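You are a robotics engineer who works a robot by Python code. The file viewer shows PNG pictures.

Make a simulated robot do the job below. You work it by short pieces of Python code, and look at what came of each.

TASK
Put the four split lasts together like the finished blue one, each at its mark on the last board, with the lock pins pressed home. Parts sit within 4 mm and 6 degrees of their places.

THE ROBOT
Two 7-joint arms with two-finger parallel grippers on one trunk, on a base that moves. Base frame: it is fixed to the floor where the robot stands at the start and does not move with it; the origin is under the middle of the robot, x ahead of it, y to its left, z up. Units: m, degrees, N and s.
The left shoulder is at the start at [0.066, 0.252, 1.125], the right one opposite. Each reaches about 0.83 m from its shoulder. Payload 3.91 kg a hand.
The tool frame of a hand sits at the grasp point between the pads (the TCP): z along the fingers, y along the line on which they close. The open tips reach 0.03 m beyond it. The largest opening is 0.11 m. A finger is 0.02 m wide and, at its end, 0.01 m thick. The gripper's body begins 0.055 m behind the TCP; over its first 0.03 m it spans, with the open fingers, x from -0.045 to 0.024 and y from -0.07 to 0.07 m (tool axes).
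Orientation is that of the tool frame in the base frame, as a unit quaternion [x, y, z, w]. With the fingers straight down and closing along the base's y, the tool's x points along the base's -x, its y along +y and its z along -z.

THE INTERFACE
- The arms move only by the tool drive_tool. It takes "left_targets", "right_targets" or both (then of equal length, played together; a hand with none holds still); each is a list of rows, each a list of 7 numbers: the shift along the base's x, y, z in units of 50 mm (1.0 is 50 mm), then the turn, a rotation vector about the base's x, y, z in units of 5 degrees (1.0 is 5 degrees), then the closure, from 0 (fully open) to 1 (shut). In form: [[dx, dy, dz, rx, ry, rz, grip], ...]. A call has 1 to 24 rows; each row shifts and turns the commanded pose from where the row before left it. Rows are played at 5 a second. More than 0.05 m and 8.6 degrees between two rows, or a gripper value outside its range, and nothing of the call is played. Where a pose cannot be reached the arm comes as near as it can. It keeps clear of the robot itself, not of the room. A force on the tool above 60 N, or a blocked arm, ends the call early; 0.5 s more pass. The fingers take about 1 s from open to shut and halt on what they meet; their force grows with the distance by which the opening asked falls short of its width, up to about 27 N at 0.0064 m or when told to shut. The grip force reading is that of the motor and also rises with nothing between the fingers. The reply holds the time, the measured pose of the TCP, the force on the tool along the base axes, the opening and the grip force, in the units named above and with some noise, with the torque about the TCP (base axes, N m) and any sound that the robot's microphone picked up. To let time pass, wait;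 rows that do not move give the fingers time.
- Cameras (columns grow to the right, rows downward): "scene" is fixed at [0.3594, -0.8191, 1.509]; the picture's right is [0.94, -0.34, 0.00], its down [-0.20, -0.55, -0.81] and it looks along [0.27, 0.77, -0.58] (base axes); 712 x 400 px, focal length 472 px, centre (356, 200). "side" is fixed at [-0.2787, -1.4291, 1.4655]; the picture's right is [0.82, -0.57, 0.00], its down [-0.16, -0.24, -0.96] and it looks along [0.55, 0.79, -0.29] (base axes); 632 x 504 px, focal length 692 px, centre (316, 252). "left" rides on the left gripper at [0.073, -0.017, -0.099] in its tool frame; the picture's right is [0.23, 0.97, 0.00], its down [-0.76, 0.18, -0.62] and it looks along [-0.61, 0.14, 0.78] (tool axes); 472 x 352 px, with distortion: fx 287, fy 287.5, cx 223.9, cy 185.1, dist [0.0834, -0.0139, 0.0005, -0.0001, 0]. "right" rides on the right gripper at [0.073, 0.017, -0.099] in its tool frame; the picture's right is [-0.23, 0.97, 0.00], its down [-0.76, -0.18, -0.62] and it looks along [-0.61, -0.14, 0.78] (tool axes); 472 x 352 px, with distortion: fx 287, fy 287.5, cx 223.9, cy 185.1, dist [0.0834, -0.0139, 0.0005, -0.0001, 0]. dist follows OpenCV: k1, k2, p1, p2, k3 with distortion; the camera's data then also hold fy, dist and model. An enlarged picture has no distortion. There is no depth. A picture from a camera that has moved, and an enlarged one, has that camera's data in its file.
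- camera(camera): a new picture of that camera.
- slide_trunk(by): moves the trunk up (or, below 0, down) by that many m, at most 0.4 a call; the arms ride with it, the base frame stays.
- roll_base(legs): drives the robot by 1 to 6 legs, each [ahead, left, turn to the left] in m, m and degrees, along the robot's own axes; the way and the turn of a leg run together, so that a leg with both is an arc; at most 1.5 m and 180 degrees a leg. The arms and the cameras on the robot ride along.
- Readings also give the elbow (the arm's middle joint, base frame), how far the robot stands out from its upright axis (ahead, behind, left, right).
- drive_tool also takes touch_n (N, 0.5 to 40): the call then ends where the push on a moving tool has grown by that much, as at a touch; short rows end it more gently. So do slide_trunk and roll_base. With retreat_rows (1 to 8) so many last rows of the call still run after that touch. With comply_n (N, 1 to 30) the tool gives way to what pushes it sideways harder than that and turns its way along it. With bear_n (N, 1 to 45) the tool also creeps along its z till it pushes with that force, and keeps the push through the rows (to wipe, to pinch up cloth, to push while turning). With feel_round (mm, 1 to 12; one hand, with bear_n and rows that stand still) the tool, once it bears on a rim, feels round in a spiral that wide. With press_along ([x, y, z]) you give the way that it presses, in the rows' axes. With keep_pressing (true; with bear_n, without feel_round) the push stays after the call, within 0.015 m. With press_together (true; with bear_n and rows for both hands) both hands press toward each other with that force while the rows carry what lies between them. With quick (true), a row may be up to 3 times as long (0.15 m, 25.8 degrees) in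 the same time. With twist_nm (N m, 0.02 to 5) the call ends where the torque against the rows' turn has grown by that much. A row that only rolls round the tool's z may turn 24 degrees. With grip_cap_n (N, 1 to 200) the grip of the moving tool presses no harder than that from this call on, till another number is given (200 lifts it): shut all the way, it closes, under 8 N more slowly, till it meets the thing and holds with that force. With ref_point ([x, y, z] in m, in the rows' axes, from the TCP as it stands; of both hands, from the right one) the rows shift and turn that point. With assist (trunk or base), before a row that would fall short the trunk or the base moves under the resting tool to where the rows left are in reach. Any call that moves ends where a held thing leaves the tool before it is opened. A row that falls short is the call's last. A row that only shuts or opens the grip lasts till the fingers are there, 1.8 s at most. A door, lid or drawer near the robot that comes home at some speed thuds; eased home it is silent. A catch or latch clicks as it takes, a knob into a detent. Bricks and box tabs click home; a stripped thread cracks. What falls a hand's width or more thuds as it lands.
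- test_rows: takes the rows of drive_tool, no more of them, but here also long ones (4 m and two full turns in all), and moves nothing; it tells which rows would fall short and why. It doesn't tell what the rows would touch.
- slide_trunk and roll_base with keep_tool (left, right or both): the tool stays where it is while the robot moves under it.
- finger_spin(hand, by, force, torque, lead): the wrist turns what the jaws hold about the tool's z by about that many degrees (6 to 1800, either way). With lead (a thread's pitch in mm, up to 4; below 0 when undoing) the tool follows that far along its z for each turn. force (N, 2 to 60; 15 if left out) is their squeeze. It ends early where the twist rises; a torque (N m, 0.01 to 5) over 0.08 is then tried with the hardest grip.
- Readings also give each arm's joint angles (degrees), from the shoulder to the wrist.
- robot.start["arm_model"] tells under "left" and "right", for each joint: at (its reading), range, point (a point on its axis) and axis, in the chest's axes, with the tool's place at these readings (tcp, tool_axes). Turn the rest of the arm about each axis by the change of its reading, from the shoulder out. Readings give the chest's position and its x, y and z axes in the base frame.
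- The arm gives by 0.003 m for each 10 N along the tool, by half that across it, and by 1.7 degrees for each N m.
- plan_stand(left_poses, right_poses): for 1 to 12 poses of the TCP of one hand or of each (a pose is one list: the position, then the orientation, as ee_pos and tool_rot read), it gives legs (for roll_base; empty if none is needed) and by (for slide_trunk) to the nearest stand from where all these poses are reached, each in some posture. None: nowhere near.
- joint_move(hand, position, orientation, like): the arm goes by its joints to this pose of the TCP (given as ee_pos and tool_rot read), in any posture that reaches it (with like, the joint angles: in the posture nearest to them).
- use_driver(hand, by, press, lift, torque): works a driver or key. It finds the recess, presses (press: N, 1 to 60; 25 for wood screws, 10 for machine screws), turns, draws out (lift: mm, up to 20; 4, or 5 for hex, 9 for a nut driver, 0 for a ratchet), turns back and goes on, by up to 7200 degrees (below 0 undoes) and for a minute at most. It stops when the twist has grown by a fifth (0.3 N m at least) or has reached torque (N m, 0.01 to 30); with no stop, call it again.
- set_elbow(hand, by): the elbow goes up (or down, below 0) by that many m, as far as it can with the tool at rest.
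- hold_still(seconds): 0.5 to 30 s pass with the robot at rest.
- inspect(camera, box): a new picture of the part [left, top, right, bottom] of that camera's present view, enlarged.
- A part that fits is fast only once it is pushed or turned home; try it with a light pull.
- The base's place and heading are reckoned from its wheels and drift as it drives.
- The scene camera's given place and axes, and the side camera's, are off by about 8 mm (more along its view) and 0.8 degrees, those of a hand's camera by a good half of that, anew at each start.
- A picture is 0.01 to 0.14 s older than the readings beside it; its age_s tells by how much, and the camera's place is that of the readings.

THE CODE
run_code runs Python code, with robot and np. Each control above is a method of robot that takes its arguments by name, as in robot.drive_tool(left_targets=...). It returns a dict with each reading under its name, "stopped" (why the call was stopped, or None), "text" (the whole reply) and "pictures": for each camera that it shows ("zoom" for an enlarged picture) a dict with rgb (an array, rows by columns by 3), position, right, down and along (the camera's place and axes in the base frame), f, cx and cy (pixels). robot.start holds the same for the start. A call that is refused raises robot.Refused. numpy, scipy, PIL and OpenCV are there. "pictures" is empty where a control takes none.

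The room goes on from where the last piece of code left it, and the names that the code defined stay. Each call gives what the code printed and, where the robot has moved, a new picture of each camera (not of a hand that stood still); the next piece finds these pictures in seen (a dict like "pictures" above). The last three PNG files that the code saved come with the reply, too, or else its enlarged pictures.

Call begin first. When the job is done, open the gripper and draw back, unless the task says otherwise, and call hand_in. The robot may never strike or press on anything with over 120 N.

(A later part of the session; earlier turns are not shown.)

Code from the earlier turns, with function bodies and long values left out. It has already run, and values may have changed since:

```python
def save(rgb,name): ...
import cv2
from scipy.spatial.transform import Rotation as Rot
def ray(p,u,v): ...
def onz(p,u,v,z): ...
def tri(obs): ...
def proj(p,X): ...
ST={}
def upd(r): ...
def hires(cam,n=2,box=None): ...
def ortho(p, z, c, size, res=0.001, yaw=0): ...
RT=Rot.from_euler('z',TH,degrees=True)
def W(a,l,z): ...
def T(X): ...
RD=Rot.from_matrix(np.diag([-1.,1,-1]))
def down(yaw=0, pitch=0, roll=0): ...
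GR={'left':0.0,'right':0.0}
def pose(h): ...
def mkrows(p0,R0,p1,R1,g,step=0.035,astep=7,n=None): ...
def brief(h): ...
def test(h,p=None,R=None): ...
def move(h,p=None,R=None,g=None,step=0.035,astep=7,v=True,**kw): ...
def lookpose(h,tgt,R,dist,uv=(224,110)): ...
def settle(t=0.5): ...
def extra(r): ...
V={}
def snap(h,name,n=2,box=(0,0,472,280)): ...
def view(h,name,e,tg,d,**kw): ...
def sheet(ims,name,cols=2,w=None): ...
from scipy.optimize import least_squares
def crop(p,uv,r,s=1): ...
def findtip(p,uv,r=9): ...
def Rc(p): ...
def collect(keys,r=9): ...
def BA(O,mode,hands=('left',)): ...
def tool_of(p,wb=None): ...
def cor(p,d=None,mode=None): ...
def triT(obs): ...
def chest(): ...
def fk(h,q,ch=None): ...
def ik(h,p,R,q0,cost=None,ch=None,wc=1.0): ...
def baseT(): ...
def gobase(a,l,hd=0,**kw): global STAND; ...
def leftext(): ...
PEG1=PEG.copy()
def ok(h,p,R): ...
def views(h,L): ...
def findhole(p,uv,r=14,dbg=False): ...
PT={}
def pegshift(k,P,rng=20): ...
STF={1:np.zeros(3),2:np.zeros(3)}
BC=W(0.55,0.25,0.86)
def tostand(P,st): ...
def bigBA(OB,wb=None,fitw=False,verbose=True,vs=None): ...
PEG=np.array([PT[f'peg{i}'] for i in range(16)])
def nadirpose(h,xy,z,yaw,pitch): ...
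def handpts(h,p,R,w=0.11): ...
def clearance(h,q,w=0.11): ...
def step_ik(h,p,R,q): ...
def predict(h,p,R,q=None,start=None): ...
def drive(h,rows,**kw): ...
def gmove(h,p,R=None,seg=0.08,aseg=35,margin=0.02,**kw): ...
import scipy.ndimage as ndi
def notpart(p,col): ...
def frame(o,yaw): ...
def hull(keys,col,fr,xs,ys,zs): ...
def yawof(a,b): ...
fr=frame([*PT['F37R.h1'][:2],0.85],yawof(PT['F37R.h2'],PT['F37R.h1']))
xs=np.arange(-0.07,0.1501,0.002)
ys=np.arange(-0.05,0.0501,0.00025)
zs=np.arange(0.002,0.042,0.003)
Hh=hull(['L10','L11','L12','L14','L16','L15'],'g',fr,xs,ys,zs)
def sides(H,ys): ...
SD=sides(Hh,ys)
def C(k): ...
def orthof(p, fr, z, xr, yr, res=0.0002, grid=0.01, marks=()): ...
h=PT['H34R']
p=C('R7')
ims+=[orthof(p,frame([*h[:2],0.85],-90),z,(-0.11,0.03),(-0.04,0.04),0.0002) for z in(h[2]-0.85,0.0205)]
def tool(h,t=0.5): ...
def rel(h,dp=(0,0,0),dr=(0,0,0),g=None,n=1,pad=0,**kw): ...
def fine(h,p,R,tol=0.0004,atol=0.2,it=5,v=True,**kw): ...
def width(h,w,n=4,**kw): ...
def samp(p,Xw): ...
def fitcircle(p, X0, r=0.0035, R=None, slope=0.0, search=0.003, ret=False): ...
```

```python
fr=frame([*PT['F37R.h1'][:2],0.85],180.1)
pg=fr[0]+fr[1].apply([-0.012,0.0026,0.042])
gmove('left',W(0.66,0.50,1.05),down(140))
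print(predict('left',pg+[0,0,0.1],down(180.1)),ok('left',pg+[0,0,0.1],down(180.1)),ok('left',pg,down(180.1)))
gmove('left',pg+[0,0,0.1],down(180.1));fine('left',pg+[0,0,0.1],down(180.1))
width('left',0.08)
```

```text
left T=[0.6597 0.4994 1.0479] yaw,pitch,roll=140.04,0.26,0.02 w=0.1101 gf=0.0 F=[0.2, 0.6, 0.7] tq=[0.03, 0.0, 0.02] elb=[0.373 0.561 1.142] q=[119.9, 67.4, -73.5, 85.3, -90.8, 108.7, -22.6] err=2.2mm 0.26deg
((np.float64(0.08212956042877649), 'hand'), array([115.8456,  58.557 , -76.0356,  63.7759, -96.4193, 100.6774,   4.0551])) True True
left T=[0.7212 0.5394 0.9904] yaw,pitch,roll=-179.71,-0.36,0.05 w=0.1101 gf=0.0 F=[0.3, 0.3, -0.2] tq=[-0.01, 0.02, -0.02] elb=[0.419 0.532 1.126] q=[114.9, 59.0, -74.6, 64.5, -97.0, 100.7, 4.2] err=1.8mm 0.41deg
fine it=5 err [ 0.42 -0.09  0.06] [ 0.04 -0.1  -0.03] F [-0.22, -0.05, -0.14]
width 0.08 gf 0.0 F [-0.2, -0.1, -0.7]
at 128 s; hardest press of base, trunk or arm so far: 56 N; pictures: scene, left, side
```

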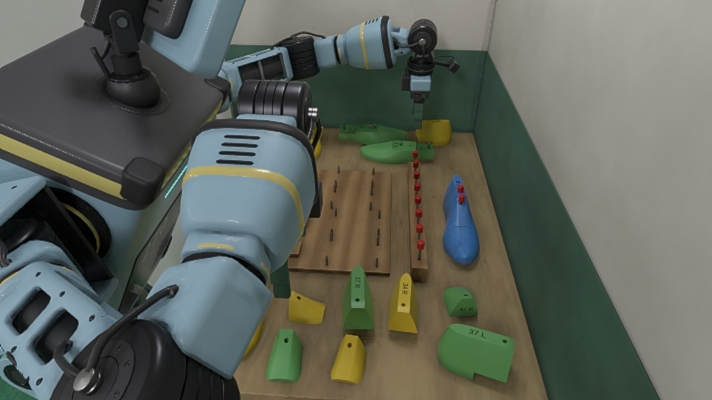

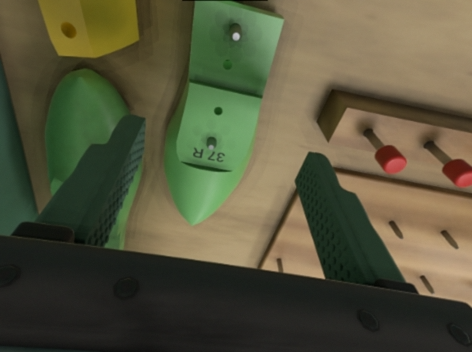

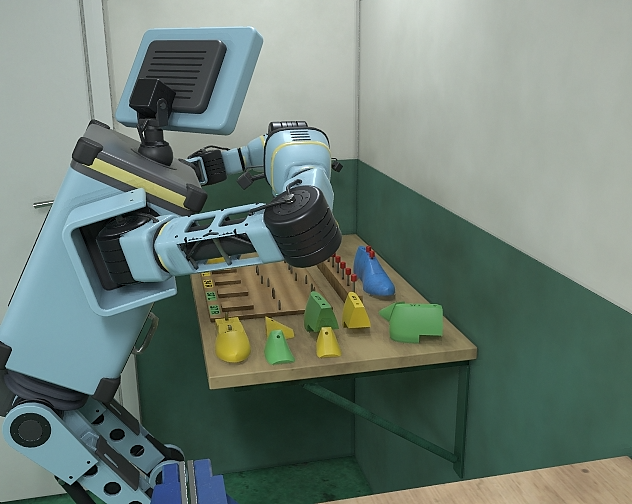

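```python
def shot(h,name,n=2,box=(0,0,472,260)):
    snap(h,name,n,box);return C(name)
p=shot('left','t')
for n in('F37R.h1','F37R.h2'):
    X,r,e=fitcircle(p,PT[n],0.00322,ret=True);print(n,1000*T(X-PT[n]),r,e)
width('left',0.073)
def vmove(h,dz,touch=6,step=0.005,**kw):
    n=max(1,int(np.ceil(abs(dz)/step)))
    if n>24: n=24
    r=rel(h,(0,0,dz),n=n,touch_n=touch,**kw);print(brief(h));return r
vmove('left',-0.06);fine('left',pg+[0,0,0.04],down(180.1),tol=0.0006,it=2)
r=vmove('left',-0.04);fine('left',pg,down(180.1),tol=0.0006,it=2,touch_n=5)
p=shot('left','t');save(p['rgb'],'a.png')
for n in('F37R.h1','F37R.h2'):
    X,r,e=fitcircle(p,PT[n],0.00322,ret=True);print(n,1000*T(X-PT[n]),r,e)
```

```text
F37R.h1 [0.1777 0.7114 0.    ] 3.17 0.041
F37R.h2 [0.1192 0.6932 0.    ] 3.22 0.028
width 0.0727 gf 0.1 F [-1.3, -0.6, 1.2]
left T=[0.7214 0.5397 0.9323] yaw,pitch,roll=-179.96,-0.36,0.05 w=0.0727 gf=0.0 F=[0.4, -0.2, -0.6] tq=[0.0, -0.01, -0.02] elb=[0.411 0.53  1.106] q=[108.3, 59.4, -76.2, 65.2, -96.7, 93.1, 4.5]
fine it=2 err [ 0.54  0.28 -0.24] [-0.   -0.02  0.02] F [-0.16, 0.16, 0.06]
left T=[0.7222 0.541  0.8905] yaw,pitch,roll=179.93,-0.00,0.00 w=0.0727 gf=0.1 F=[0.3, 0.0, -0.2] tq=[0.01, 0.0, -0.01] elb=[0.415 0.532 1.092] q=[104.1, 58.6, -76.7, 63.6, -96.9, 88.8, 3.8]
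fine it=2 err [-1.06 -0.57  0.52] [ 0.01 -0.04  0.03] F [-0.09, -0.02, 0.5]
F37R.h1 [0.5132 0.3692 0.    ] 3.19 0.025
F37R.h2 [0.5866 0.4331 0.    ] 3.16 0.042
at 141 s; hardest press of base, trunk or arm so far: 56 N; pictures: scene, left, side, a.png
```

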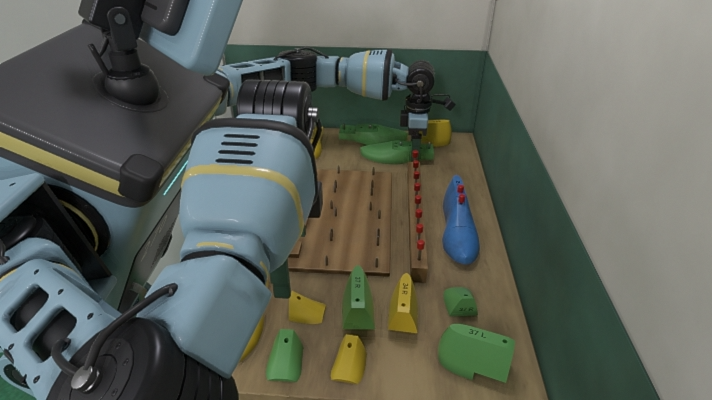

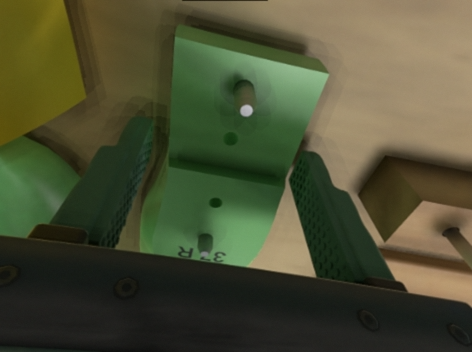

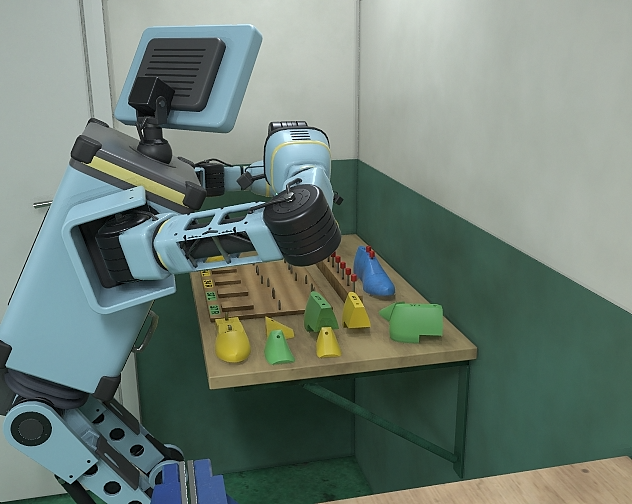

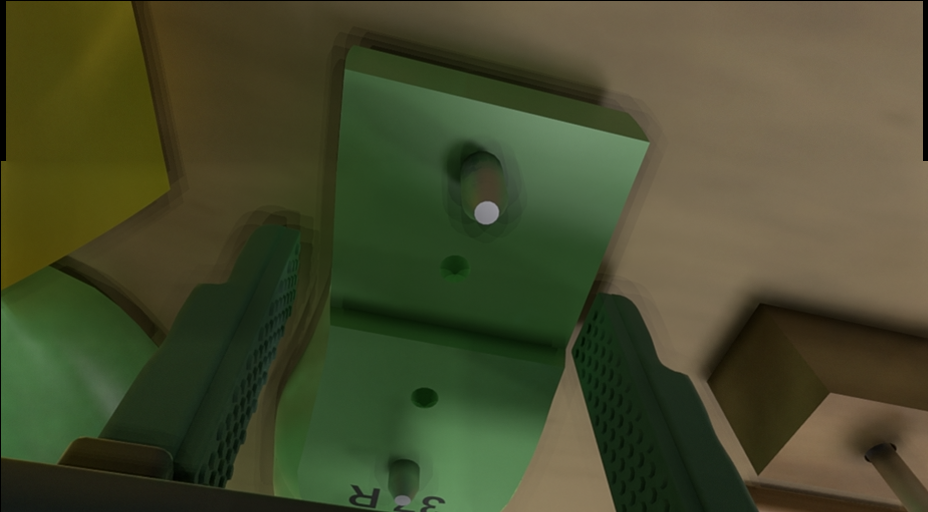

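```python
def grip(h,cap=200,**kw):
    r=rel(h,g=1.0,n=1,pad=3,grip_cap_n=cap,**kw);print('width',ST[h+'_gripper_width'],'gf',ST[h+'_gripper_force'],'F',ST.get(h+'_mean force'),'tq',ST[h+'_torque']);return r
FM={'37':dict(h1=[0,0,0.038],h2=[-0.0309,0,0.0309],d1=[0.0254,0,0.0478],d2=[-0.0518,0,0.0498])}
def fmeasure(p,fr,size,which=('h1','h2','d1','d2'),search=0.003):
    out={}
    for n in which:
        X0=fr[0]+fr[1].apply(FM[size][n])
        try:
            X,r,e=fitcircle(p,X0,0.0032 if n[0]=='h' else 0.002,R=fr[1],ret=True,search=search)
        except ValueError: continue
        out[n]=X;print('  ',n,'local',(1000*fr[1].inv().apply(X-X0))[:2].round(2),r,e,'px',proj(p,X)[0].round(1))
    return out
grip('left')
p1=shot('left','g1');m1=fmeasure(p1,fr,'37')
vmove('left',0.02,touch=15)
p2=shot('left','g2');print(ST['left_mean force'],ST['left_torque'])
def inhand(p,fr): return p['Rt'].inv().apply(fr[0]-p['tp']),p['Rt'].inv()*fr[1]
def fromhand(tp,Rt,ih): return tp+Rt.apply(ih[0]),Rt*ih[1]
ih=inhand(p1,fr);m2=fmeasure(p2,fromhand(p2['tp'],p2['Rt'],ih),'37')
sheet([p1,p2],'a.png')
```

```text
width 0.0604 gf 27.7 F [0.18, 0.18, -0.17] tq [0.0, -0.01, -0.05]
   h1 local [-0.27 -1.76] 3.2 0.011 px [419.  397.6]
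   h2 local [-0.35 -2.17] 3.16 0.046 px [447.1 268.2]
   d1 local [ 0.32 -1.43] 2.0 0.008 px [398.4 500.2]
   d2 local [-1.01 -2.5 ] 2.0 0.0 px [475.8 212.1]
left T=[0.7211 0.542  0.9113] yaw,pitch,roll=179.93,-0.13,0.09 w=0.0603 gf=27.1 F=[-0.2, -0.4, -2.4] tq=[-0.03, -0.1, 0.03] elb=[0.411 0.534 1.099] q=[106.0, 59.1, -76.0, 64.3, -97.0, 91.1, 3.9]
[0.34, 0.16, -2.93] [-0.04, -0.04, 0.0]
   h1 local [ 3.46 -1.92] 2.7 0.163 px [415.2 408.8]
   h2 local [1.1  2.63] 2.88 0.082 px [467.5 278.5]
   d1 local [-1.34 -2.57] 1.59 0.098 px [395.  495.4]
   d2 local [-1.11 -3.28] 2.64 0.079 px [471.2 210.5]
at 145 s; hardest press of base, trunk or arm so far: 56 N; pictures: scene, left, side, a.png
```

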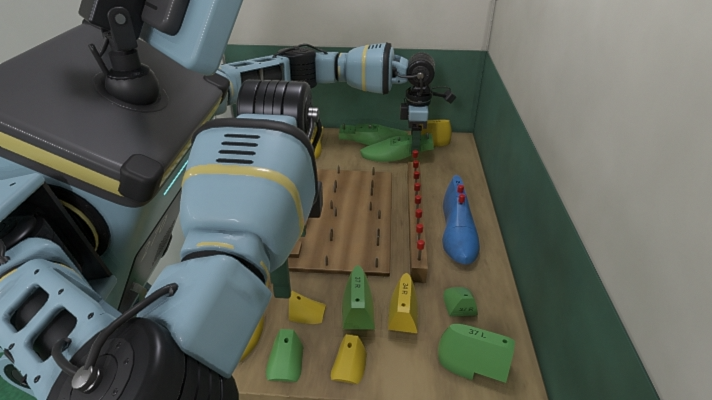

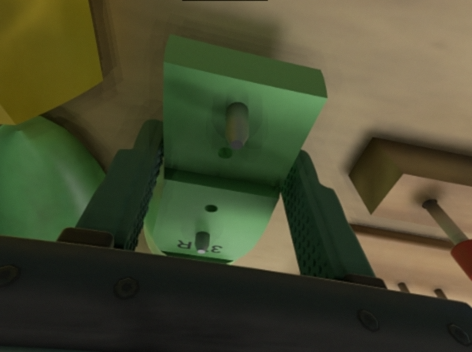

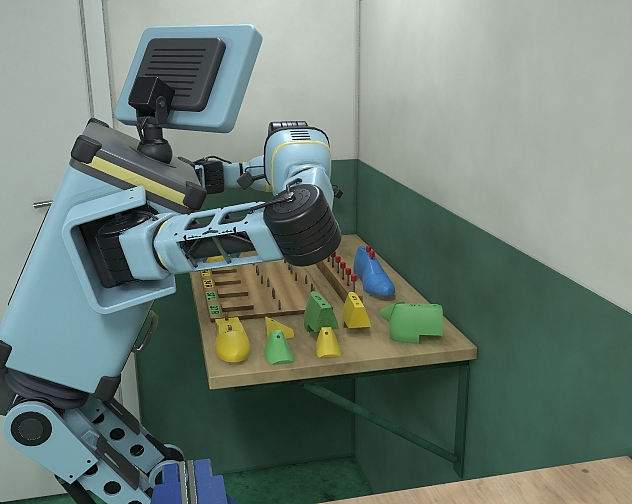

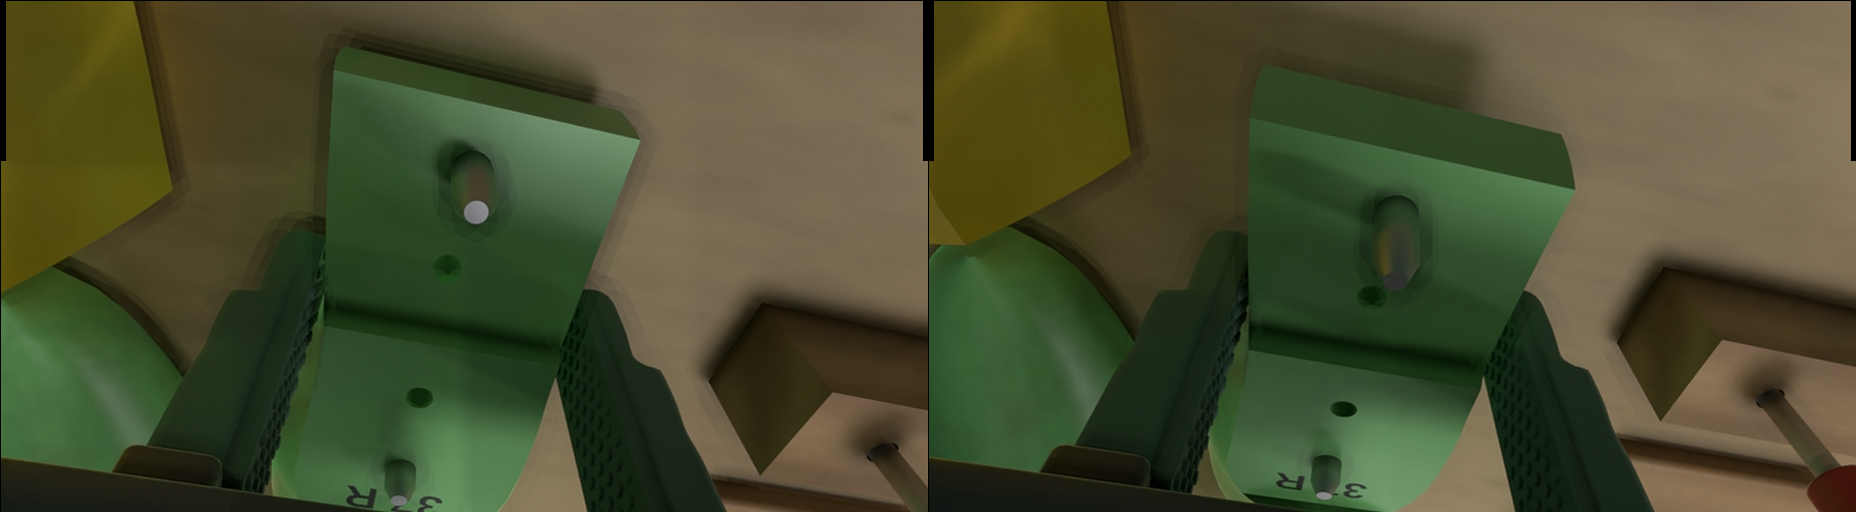

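```python
r=vmove('left',-0.0185,touch=6,step=0.002)
settle();print(ST['left_mean force'])
width('left',0.066,n=3);width('left',0.088)
vmove('left',0.055,touch=6)
p=shot('left','t')
def fitfore(p,fr,size,which=('h1','h2','d1','d2'),search=0.005):
    m=fmeasure(p,fr,size,which,search)
    A=np.array([FM[size][n][0] for n in m]);B=np.array([T(m[n])[:2] for n in m])
    d=((A-A.mean())[:,None]*(B-B.mean(0))).sum(0);yaw=np.arctan2(d[1],d[0]);u=np.array([np.cos(yaw),np.sin(yaw)])
    o=B.mean(0)-A.mean()*u;res=B-(o+A[:,None]*u)
    print('fore at',o,'yaw',round(np.degrees(yaw),2),'res',(res*1000).round(2).tolist())
    return frame(W(o[0],o[1],fr[0][2]),np.degrees(yaw))
fr=fitfore(p,frame(fr[0]+W(0,0.0015,0),180.5),'37');save(p['rgb'],'a.png')
```

```text
left T=[0.7207 0.5392 0.895 ] yaw,pitch,roll=-179.96,0.20,0.16 w=0.0603 gf=26.6 F=[0.4, 0.3, -0.6] tq=[0.02, 0.0, -0.01] elb=[0.412 0.531 1.094] q=[104.1, 58.7, -76.3, 63.9, -97.1, 89.3, 3.9]
[-0.03, 0.33, -0.81]
width 0.0661 gf 0.0 F [-0.2, -0.5, -0.4]
width 0.0879 gf 0.0 F [-0.1, 0.1, 1.0]
left T=[0.7227 0.5394 0.9488] yaw,pitch,roll=-179.96,0.09,0.13 w=0.0879 gf=0.0 F=[-0.3, -0.2, 0.5] tq=[-0.01, 0.01, 0.01] elb=[0.415 0.53  1.111] q=[109.5, 58.7, -74.7, 63.9, -97.3, 96.0, 3.8]
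   h1 local [1.27 1.35] 3.18 0.025 px [426.2 280.1]
   h2 local [1.17 1.5 ] 3.15 0.043 px [448.5 176.9]
   d1 local [1.69 1.23] 1.98 0.039 px [409.5 362.3]
   d2 local [0.65 1.61] 2.02 0.018 px [469.  121.9]
fore at [0.7087 0.5426] yaw -179.77 res [[-0.08, 0.0], [0.02, 0.0], [-0.49, -0.0], [0.54, -0.0]]
at 153 s; hardest press of base, trunk or arm so far: 56 N; pictures: scene, left, side, a.png
```

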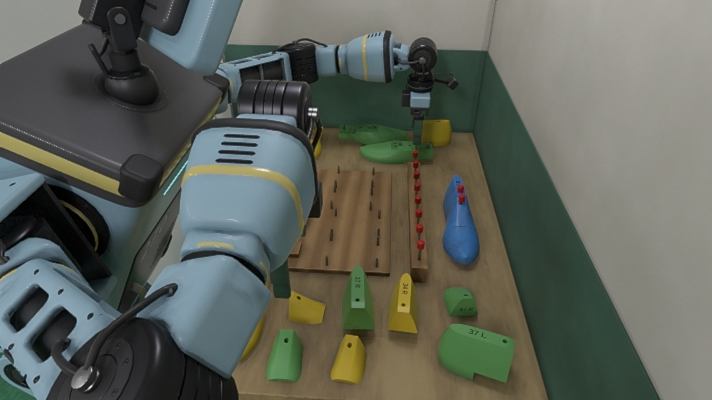

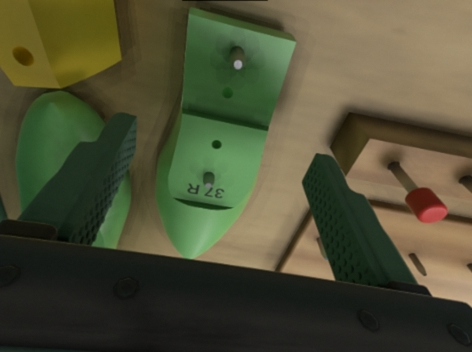

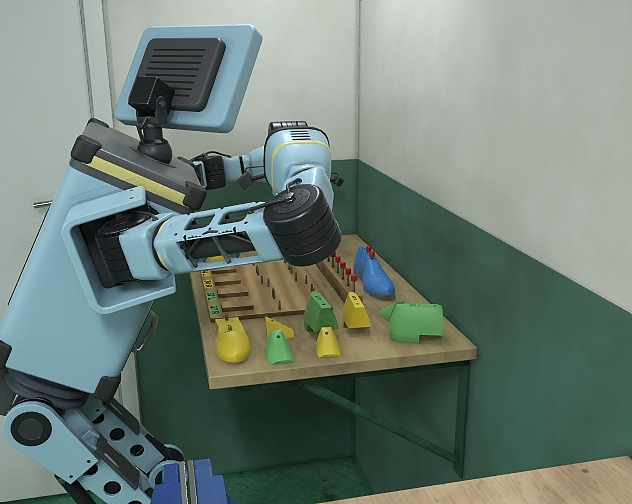

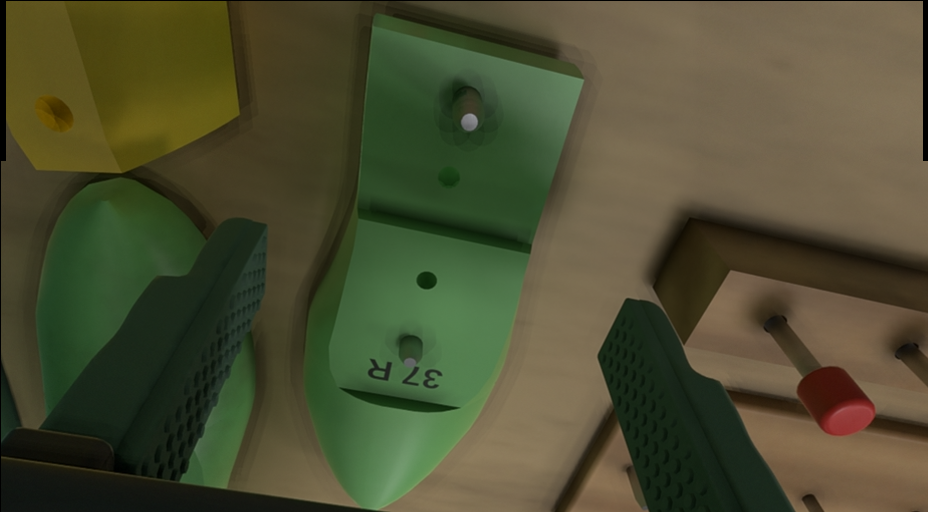

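```python
FM['37']=dict(h1=[0,0,0.038],h2=[-0.0309,0,0.0309],d1=[0.0258,0,0.0478],d2=[-0.0522,0,0.0498])
def fyaw(fr): return (RT.inv()*fr[1]).as_euler('ZYX',degrees=True)[0]
pg=fr[0]+fr[1].apply([0.028,0.001,0.037]);Rg=down(fyaw(fr))
fine('left',pose('left')[0],Rg,it=0)
move('left',pg+[0,0,0.06],Rg);fine('left',pg+[0,0,0.06],Rg,tol=0.0008,it=2)
vmove('left',-0.06);fine('left',pg,Rg,tol=0.0008,it=2,touch_n=5)
grip('left')
p1=shot('left','g1');fr=fitfore(p1,fr,'37');ih=inhand(p1,fr)
vmove('left',0.025,touch=15)
p2=shot('left','g2');print(ST['left_mean force'],ST['left_torque'])
m2=fmeasure(p2,fromhand(p2['tp'],p2['Rt'],ih),'37')
sheet([p1,p2],'a.png')
```

```text
fine it=0 err [-0.75 -0.76  0.37] [ 0.04 -0.1   0.13] F [-0.25, -0.1, -0.33]
left T=[0.6787 0.5415 0.9465] yaw,pitch,roll=179.93,0.02,-0.11 w=0.0879 gf=0.1 F=[0.1, 1.1, 0.0] tq=[0.0, -0.01, -0.01] elb=[0.372 0.557 1.109] q=[106.7, 67.5, -73.7, 77.4, -95.5, 95.3, 8.6] err=2.1mm 0.32deg
fine it=1 err [-0.73 -0.15  0.27] [-0.08 -0.    0.05] F [0.13, 0.37, 0.26]
left T=[0.6807 0.5419 0.8863] yaw,pitch,roll=-179.85,-0.00,0.00 w=0.0879 gf=0.2 F=[0.3, -0.2, -0.3] tq=[0.0, 0.02, 0.0] elb=[0.372 0.554 1.092] q=[100.3, 66.6, -75.0, 75.9, -96.3, 87.8, 8.1]
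fine it=1 err [-0.14 -0.33  0.21] [-0.01 -0.02  0.04] F [0.17, -0.09, -0.1]
width 0.0768 gf 26.7 F [0.19, -0.17, 0.02] tq [0.07, -0.03, 0.02]
   h1 local [ 0.35 -1.27] 3.21 0.017 px [469.4 258.5]
   h2 local [ 0.46 -1.27] 3.22 0.021 px [515.4  71.9]
   d1 local [2.65 5.43] 1.98 0.064 px [468.5 409. ]
fore at [0.7075 0.5414] yaw -173.49 res [[0.78, 2.42], [0.88, -0.96], [-1.66, -1.46]]
left T=[0.6807 0.5395 0.9146] yaw,pitch,roll=-179.85,-0.11,-0.02 w=0.0768 gf=26.6 F=[0.6, 0.3, -3.5] tq=[-0.03, -0.03, -0.01] elb=[0.371 0.555 1.103] q=[105.4, 67.4, -77.2, 76.9, -94.9, 90.5, 8.5]
[-0.22, 0.03, -3.28] [-0.01, -0.01, -0.02]
   h1 local [-1.05 -2.33] 3.22 0.016 px [469.3 258.5]
   h2 local [-0.77  1.05] 3.22 0.019 px [515.4  71.8]
   d1 local [1.8  2.66] 1.9 0.101 px [475.3 409.5]
at 164 s; hardest press of base, trunk or arm so far: 56 N; pictures: scene, left, side, a.png
```

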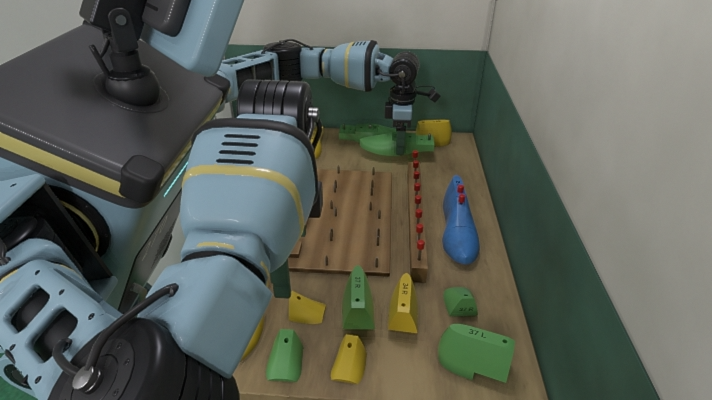

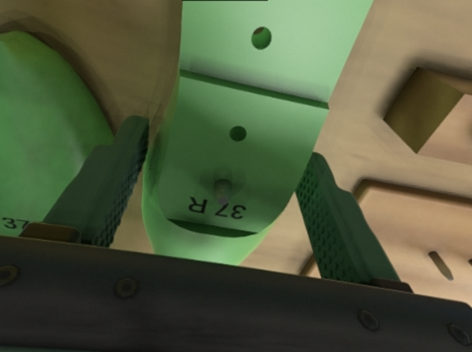

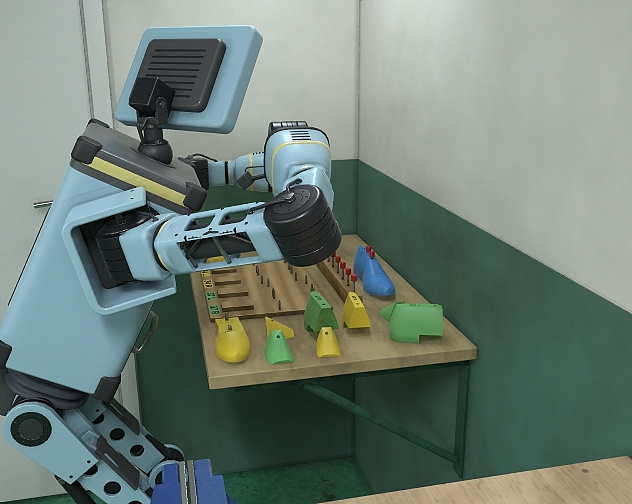

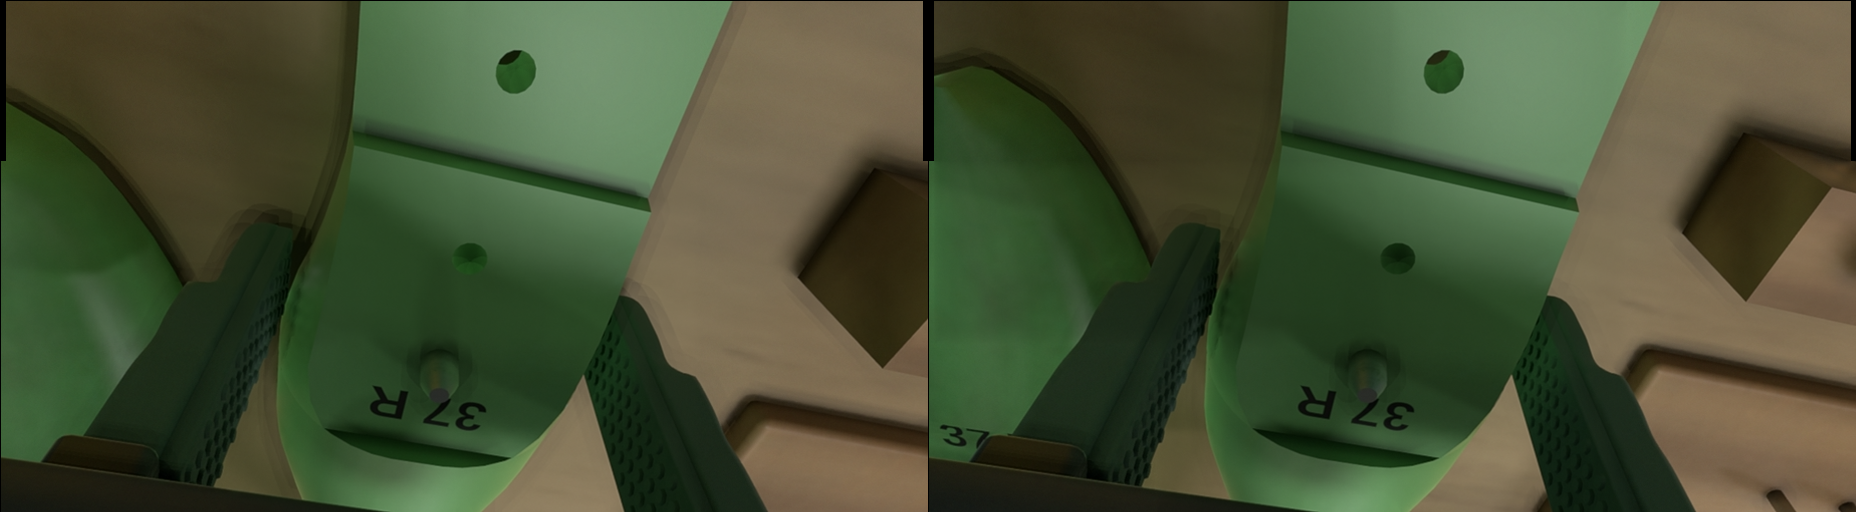

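```python
fr=fitfore(p1,frame(W(0.7083,0.5438,0.85),180.2),'37',('h1','h2'));ih=inhand(p1,fr);print(ih[0],(ih[1]*RD).as_rotvec(degrees=True))
LANES={'37R':(0,1,8,9,1,1.0),'37L':(2,3,10,11,-1,1.0),'34R':(4,5,12,13,1,0.909),'34L':(6,7,14,15,-1,0.909)}
ZB=0.862
def lane(n,P=None):
    P=T(PEG if P is None else P);i,j,k,m,sg,sc=LANES[n]
    def ends(nn):
        i,j,k,m,sg,sc=LANES[nn];return (P[i]+P[j])/2-[0,sg*0.003*sc,0],(P[k]+P[m])/2-[0,sg*0.00015,0]
    yaw=np.mean([np.arctan2(*(b-a)[[1,0]]) for a,b in map(ends,LANES)])
    a,b=ends(n);u=np.array([np.cos(yaw),np.sin(yaw),0]);o=(a+b)/2-u*(0.0498+0.0093)*sc
    return frame(W(o[0],o[1],ZB),np.degrees(yaw))
for n in LANES: f=lane(n);print(n,T(f[0]),fyaw(f))
def handfor(fr,ih):
    R=fr[1]*ih[1].inv();return fr[0]-R.apply(ih[0]),R
gmove('right',W(0.52,-0.23,1.10),down(0))
p,R=pose('left');gmove('left',p+[0,0,0.095],R)
gmove('left',W(0.60,0.33,1.01),down(170))
gmove('left',W(0.58,0.28,1.01),down(90));gmove('left',W(0.56,0.2,1.01),down(0))
pt,Rt=handfor(lane('37R'),ih)
gmove('left',pt+[0,0,0.06],Rt);fine('left',pt+[0,0,0.06],Rt,tol=0.0006,it=3)
p=shot('left','t');save(p['rgb'],'a.png')
def pegcheck(p,rng=8):
    uv=proj(p,PEG);D=[]
    for i,u in enumerate(uv):
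        t=findtip(p,u,rng)
        if t is not None: d=T(onz(p,*t,PEG[i,2])-PEG[i])*1000;D.append(d[:2]);print('  peg',i,d[:2].round(2),t.round(0))
    return np.array(D)
pegcheck(p);m=fmeasure(p,fromhand(p['tp'],p['Rt'],ih),'37',('h1','h2'))
```

```text
h1 local [-0.04 -0.03] 3.21 0.015 px [469.4 258.4]
   h2 local [ 0.07 -0.04] 3.22 0.019 px [515.4  71.8]
fore at [0.7083 0.5438] yaw -179.77 res [[0.05, 0.0], [-0.05, -0.0]]
[ 0.0275 -0.002   0.0368] [ 0.0091  0.0193 -0.0461]
37R [0.5255 0.1109 0.862 ] -0.11419409244358701
37L [0.5259 0.2051 0.862 ] -0.11419409244358701
34R [0.5146 0.2995 0.862 ] -0.11419409244358701
34L [0.5148 0.3938 0.862 ] -0.11419409244358701
right T=[ 0.5195 -0.2302  1.1001] yaw,pitch,roll=-0.19,-0.02,0.11 w=0.1101 gf=0.0 F=[-0.6, 0.6, 0.3] tq=[0.0, -0.02, 0.01] elb=[ 0.426 -0.508  1.194] q=[133.9, 57.2, -74.9, 127.7, 115.6, -106.5, 76.2] err=0.5mm 0.22deg
left T=[0.6789 0.5417 1.0096] yaw,pitch,roll=-179.85,-0.00,0.00 w=0.0768 gf=27.0 F=[-0.5, 0.7, -3.1] tq=[-0.01, -0.03, -0.01] elb=[0.377 0.555 1.126] q=[114.8, 66.4, -72.6, 76.1, -94.8, 104.0, 8.5] err=1.2mm 0.00deg
left T=[0.5994 0.3293 1.0098] yaw,pitch,roll=170.50,0.50,-0.09 w=0.0768 gf=27.1 F=[-0.2, -0.9, -3.2] tq=[0.01, 0.0, -0.03] elb=[0.398 0.546 1.124] q=[112.9, 63.1, -70.9, 115.6, -85.2, 104.6, 42.7] err=1.0mm 0.72deg
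left T=[0.5803 0.2788 1.0085] yaw,pitch,roll=89.46,0.32,0.06 w=0.0752 gf=22.5 F=[0.1, 0.3, -2.8] tq=[-0.06, 0.02, -0.04] elb=[0.419 0.531 1.119] q=[112.5, 58.3, -70.0, 121.6, -84.2, 104.9, -27.3] err=2.0mm 0.63deg
left T=[0.5585 0.2004 1.0117] yaw,pitch,roll=-0.19,0.09,0.13 w=0.0752 gf=23.9 F=[-0.6, 0.5, -2.7] tq=[0.01, 0.02, -0.01] elb=[0.469 0.487 1.137] q=[119.4, 47.5, -76.4, 124.9, -80.8, 101.5, -102.2] err=2.3mm 0.25deg
left T=[0.5525 0.1131 0.9612] yaw,pitch,roll=0.15,-0.02,0.11 w=0.0752 gf=23.2 F=[0.5, 0.0, -3.8] tq=[0.01, 0.02, 0.0] elb=[0.517 0.418 1.112] q=[114.9, 32.6, -81.9, 122.1, -88.7, 96.9, -91.1] err=2.5mm 0.33deg
fine it=3 err [-0.74 -1.65  0.69] [-0.1  -0.23  0.24] F [0.03, 0.12, -3.04]
  peg 0 [0.44 1.04] [331. 138.]
  peg 3 [0.35 1.25] [840. 250.]
  peg 12 [0.53 1.55] [781. 429.]
  peg 13 [0.37 1.57] [909. 451.]
   h1 local [ 1.63 -2.21] 3.11 0.013 px [455.7 263.9]
   h2 local [ 2.67 -3.13] 3.14 0.014 px [492.4  84.3]
at 185 s; hardest press of base, trunk or arm so far: 56 N; pictures: scene, right, left, side, a.png
```

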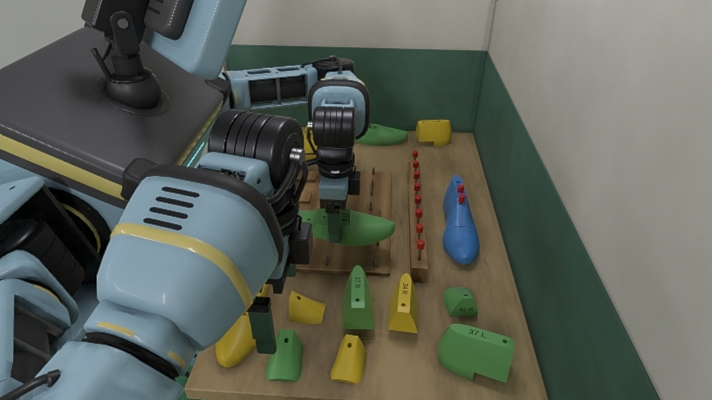

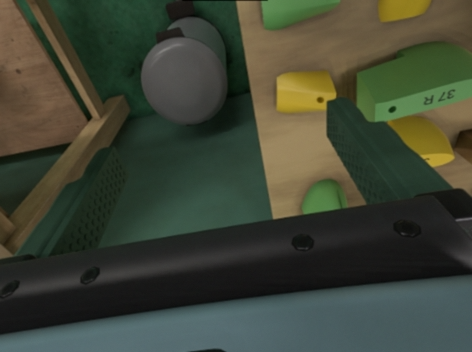

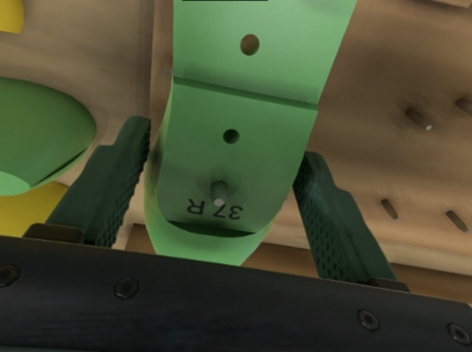

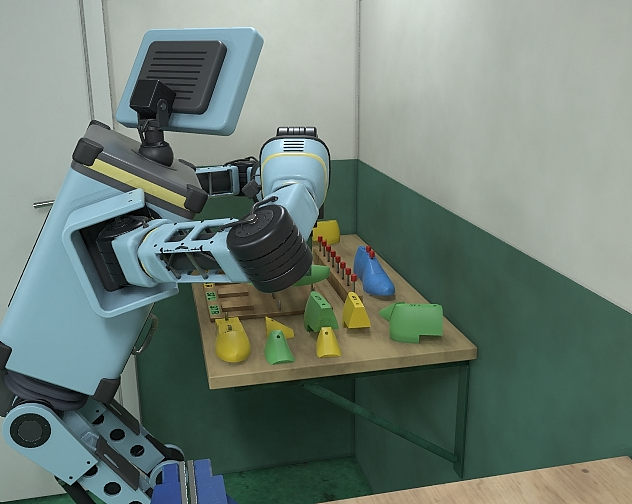

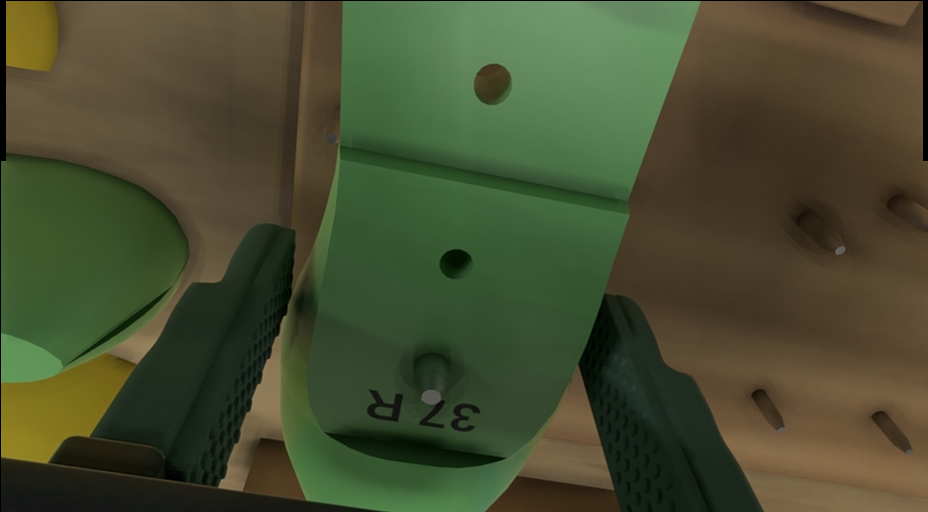

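```python
def pnp(p,Xl,uv,fr0,wprior=0.0):
    Xl=np.array(Xl);uv=np.array(uv,float)
    def f(x):
        R=fr0[1]*Rot.from_rotvec(x[3:]);return np.concatenate([(proj(p,fr0[0]+fr0[1].apply(x[:3])+R.apply(Xl))-uv).ravel(),x[:3]*wprior*1000,x[3:]*wprior*57])
    s=least_squares(f,np.zeros(6),x_scale=[1e-3]*3+[1e-2]*3,loss='soft_l1',f_scale=0.5)
    print('pnp shift mm',(s.x[:3]*1000).round(2),'rot deg',np.degrees(s.x[3:]).round(2),'res',np.linalg.norm(s.fun[:-6].reshape(-1,2),axis=1).round(1))
    return fr0[0]+fr0[1].apply(s.x[:3]),fr0[1]*Rot.from_rotvec(s.x[3:])
def local(fr,X): return fr[1].inv().apply(X-fr[0])
a=[(354,144),(651,211),(324,428),(512,457)];b=[(340,160),(629,214),(326,433),(508,457)]
sheet([crop(p1,u,15,8) for u in a]+[crop(p,u,15,8) for u in b],'a.png',4)
Xl=[local(fr,onz(p1,*u,0.888)) for u in a]+[FM['37']['h1'],FM['37']['h2']]
X=fitcircle(p1,onz(p1,440,396,0.8978),0.002,search=0.001);Xl.append(local(fr,X));print(np.array(Xl))
X=fitcircle(p,onz(p,431,397,p['tp'][2]+0.0108),0.002,search=0.001)
uv=b+[(455.7,263.9),(492.4,84.3),proj(p,X)[0]]
f2=pnp(p,Xl,uv,fromhand(p['tp'],p['Rt'],ih))
for d in([0,0,0],[0,0,0],[0,-0.001,0],[0,0,0],[0,-0.001,0],[0,0.001,0],[0,0.001,0],[0.001,0,0],[-0.001,0,0]):
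    r=rel('left',W(*d),n=1);a0=T(pose('left')[0]);tp,R=tool('left');print(d,(a0*1000).round(1),(T(pose('left')[0])*1000).round(1),(T(tp)*1000).round(1),ST['time_s'],ST['left_joint angles'],ST['chest position'])
```

```text
[[-0.0161 -0.0235  0.038 ]
 [-0.0161  0.0286  0.038 ]
 [ 0.0503 -0.022   0.038 ]
 [ 0.0501  0.0236  0.038 ]
 [ 0.      0.      0.038 ]
 [-0.0309  0.      0.0309]
 [ 0.0257  0.0001  0.0478]]
pnp shift mm [ 3.76 -1.33 -2.96] rot deg [ 0.58 -0.59  2.03] res [1.1 0.3 1.8 0.4 0.8 0.7 0.7]
[0, 0, 0] [553.6 114.2 958.5] [553.6 114.2 958.5] [553.8 114.5 958.1] 185.4 [114.4, 32.7, -82.1, 122.2, -88.9, 96.7, -91.7] [0.1957, -0.0721, 1.1348]
[0, 0, 0] [553.6 114.2 958.5] [553.6 114.2 958.5] [553.8 114.5 958.1] 186.2 [114.4, 32.7, -82.1, 122.2, -88.9, 96.7, -91.7] [0.1957, -0.0721, 1.1348]
[0, -0.001, 0] [553.2 112.7 957. ] [553.2 112.7 957. ] [553.6 113.1 956.9] 187.1 [114.4, 32.5, -82.1, 122.1, -89.0, 96.7, -91.6] [0.1957, -0.0721, 1.1348]
[0, 0, 0] [553.2 112.7 957. ] [553.2 112.7 957. ] [553.6 113.1 956.9] 187.9 [114.4, 32.5, -82.1, 122.1, -89.0, 96.7, -91.6] [0.1957, -0.0721, 1.1348]
[0, -0.001, 0] [552.9 113.  958.8] [552.9 113.  958.8] [553.4 113.  958. ] 188.8 [114.4, 32.4, -82.2, 122.0, -89.0, 96.7, -91.6] [0.1957, -0.0721, 1.1348]
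[0, 0.001, 0] [552.9 113.  958.8] [552.9 113.2 958.8] [553.4 113.1 958. ] 189.6 [114.4, 32.4, -82.2, 122.0, -89.0, 96.7, -91.6] [0.1957, -0.0721, 1.1348]
[0, 0.001, 0] [555.4 112.3 958.1] [555.4 112.3 958.1] [555.4 112.8 957.4] 190.5 [114.4, 32.6, -82.1, 121.9, -89.0, 96.7, -91.8] [0.1957, -0.072, 1.1348]
[0.001, 0, 0] [555.4 112.2 958.1] [555.4 112.2 958.1] [555.3 112.8 957.4] 191.3 [114.4, 32.5, -82.1, 121.9, -89.0, 96.7, -91.8] [0.1957, -0.0721, 1.1348]
[-0.001, 0, 0] [555.4 112.2 958.1] [555.4 112.2 958.1] [555.3 112.8 957.4] 192.1 [114.4, 32.5, -82.1, 121.9, -89.0, 96.7, -91.8] [0.1957, -0.0721, 1.1348]
at 192 s; hardest press of base, trunk or arm so far: 56 N; pictures: scene, side, a.png
```

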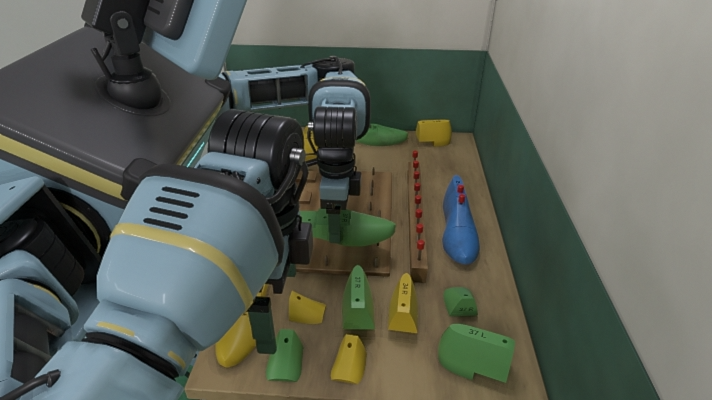

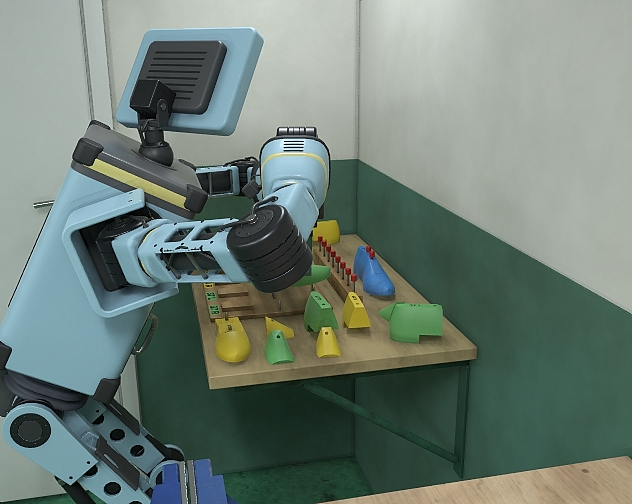

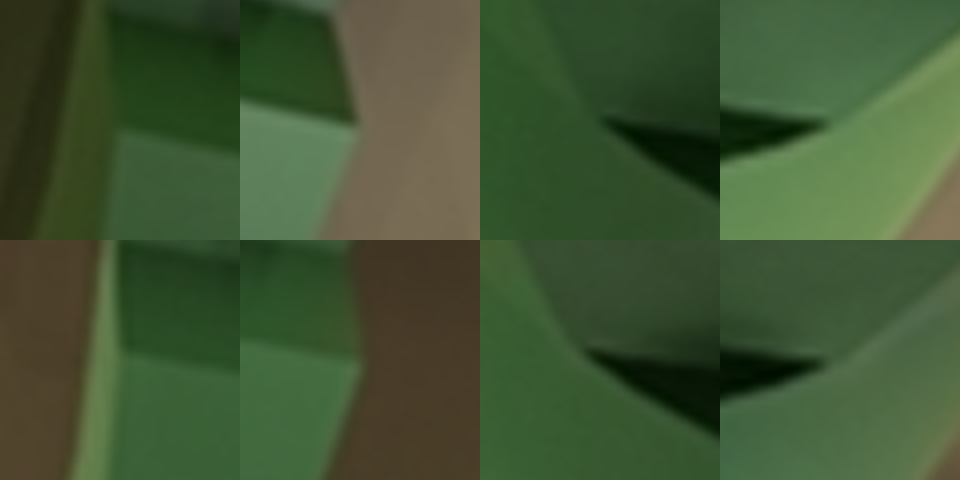

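```python
def pegoff(p,rng=8):
    uv=proj(p,PEG);D={}
    for i,u in enumerate(uv):
        t=findtip(p,u,rng)
        if t is not None: D[i]=T(onz(p,*t,PEG[i,2])-PEG[i])[:2]*1000
    return D
for d in([0,0,0],[0,-0.002,0],[0,0.002,0],[-0.002,0,0],[0.002,0,0],[0,0,0.002],[0,0,-0.002]):
    if any(d): rel('left',W(*d),n=2)
    snap('left','t',2,(0,0,472,260));q=V['t']
    out=[pegoff(cor(q,None,w)).get(3,np.zeros(2)).round(2) for w in([0,0],[0.36,0.65],[1,1])]
    p=C('t');f=fromhand(p['tp'],p['Rt'],ih);X=fitcircle(p,f[0]+f[1].apply([-0.028,-0.003,0.0309]),0.0032)
    print(d,(T(q['tcp'])*1000).round(1),out,proj(p,X)[0].round(1),ST['left_gripper_width'],ST['left_gripper_force'])
```

```text
[0, 0, 0] [555.4 112.2 958.1] [array([ 1.16, -0.03]), array([0.46, 0.02]), array([-0.29,  0.02])] [492.3  84.5] 0.0752 22.5
[0, -0.002, 0] [554.9 110.5 959.5] [array([1.15, 1.83]), array([0.78, 1.63]), array([0.55, 1.41])] [492.3  84.6] 0.0752 22.7
[0, 0.002, 0] [554.9 112.4 958. ] [array([0.56, 0.66]), array([-0.19,  0.28]), array([-0.93, -0.  ])] [492.3  84.6] 0.0752 22.7
[-0.002, 0, 0] [552.6 111.8 958.4] [array([0.76, 0.63]), array([0.37, 0.49]), array([-0.02,  0.44])] [492.3  84.6] 0.0752 22.5
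[0.002, 0, 0] [553.5 112.5 956.4] [array([-0.79, -0.48]), array([-0.71, -0.28]), array([-0.16,  0.06])] [492.3  84.7] 0.0752 22.4
[0, 0, 0.002] [553.4 112.2 960. ] [array([-0.46,  0.27]), array([-0.26,  0.23]), array([0.33, 0.23])] [492.3  84.7] 0.0752 22.4
[0, 0, -0.002] [554.1 112.2 958.7] [array([0.22, 0.58]), array([0.62, 0.49]), array([1.51, 0.16])] [492.3  84.8] 0.0752 22.5
at 201 s; hardest press of base, trunk or arm so far: 56 N; pictures: scene, side, 594_zoom.png, 595_zoom.png, 596_zoom.png
```

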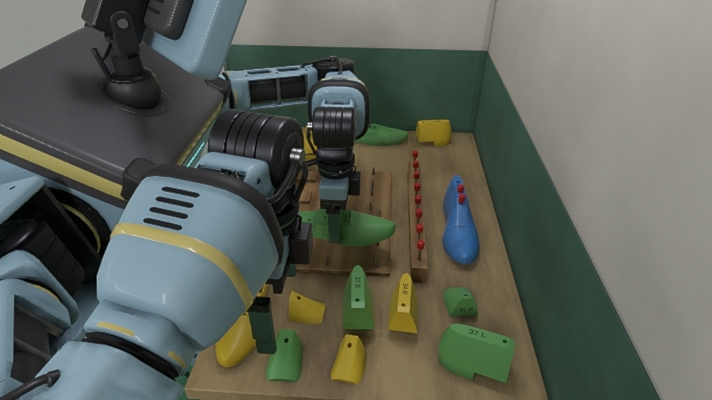

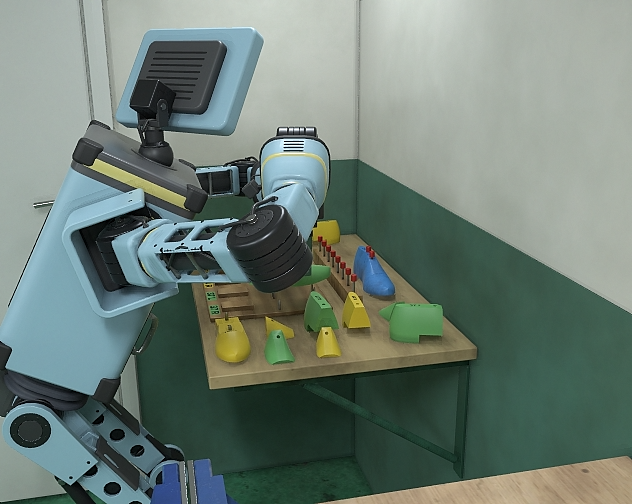

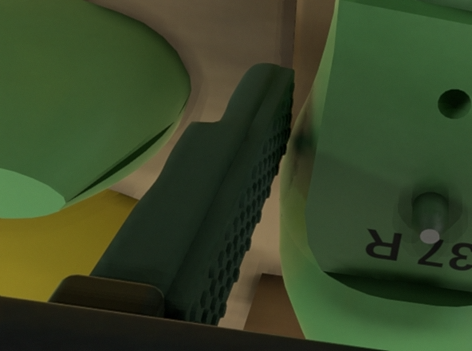

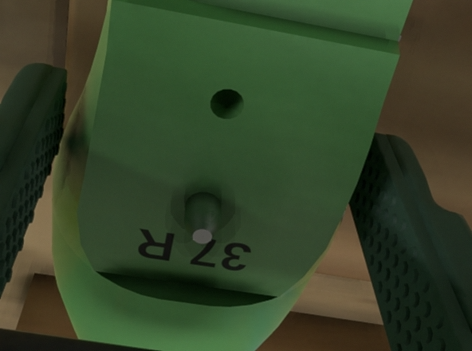

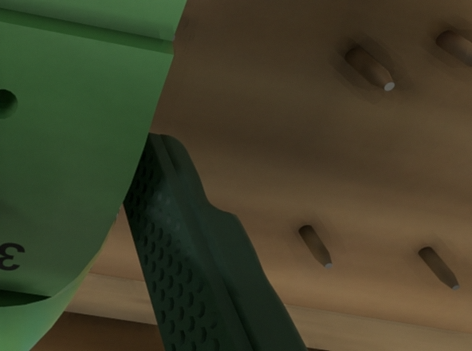

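```python
ih=(ih[0]+ih[1].apply([0.0037,-0.0013,-0.003]),ih[1]*Rot.from_rotvec([0.3,-0.4,2.03],degrees=True))
def errfr(fr,tg):
    return (1000*local(tg,fr[0])).round(2),(tg[1].inv()*fr[1]).as_rotvec(degrees=True).round(2)
pt,Rt=handfor(lane('37R'),ih)
move('left',pt+[0,0,0.028],Rt,step=0.01,astep=1);fine('left',pt+[0,0,0.028],Rt,tol=0.0008,it=2)
p=shot('left','t');print(pegoff(p));print(errfr(fromhand(p['tp'],p['Rt'],ih),lane('37R')))
r=vmove('left',-0.018,touch=3,step=0.003)
p2=shot('left','t2');print(pegoff(p2));print(errfr(fromhand(p2['tp'],p2['Rt'],ih),lane('37R')),ST['left_mean force'])
sheet([p,p2],'a.png')
```

```text
left T=[0.5491 0.1138 0.9288] yaw,pitch,roll=-2.08,-0.51,-0.35 w=0.0752 gf=22.6 F=[-0.4, -0.1, -3.5] tq=[0.01, 0.03, 0.02] elb=[0.515 0.417 1.095] q=[111.2, 33.2, -84.0, 122.9, -92.8, 94.6, -93.2] err=1.1mm 0.19deg
fine it=2 err [-0.22 -0.96  0.97] [0.04 0.15 0.19] F [0.16, -0.06, -2.89]
{0: array([-0.7816,  0.5702]), 2: array([-0.5465,  0.7377]), 3: array([-0.8906,  0.5753]), 10: array([-0.5874,  0.7318]), 12: array([-0.8173,  0.8335])}
(array([ 0.31,  1.02, 26.97]), array([-0.04, -0.15, -0.19]))
left T=[0.5499 0.1145 0.9108] yaw,pitch,roll=-2.19,-0.18,-0.27 w=0.0752 gf=22.8 F=[-0.4, 1.0, -2.9] tq=[0.05, -0.01, 0.05] elb=[0.514 0.422 1.085] q=[109.3, 33.3, -85.5, 122.7, -95.8, 93.4, -93.9]
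{0: array([-0.4186,  1.222 ]), 2: array([-0.3467,  1.2779])}
(array([0.99, 1.28, 8.86]), array([-0.04, -0.1 ,  0.03])) [0.11, -0.31, -3.16]
at 208 s; hardest press of base, trunk or arm so far: 56 N; pictures: scene, left, side, a.png
```

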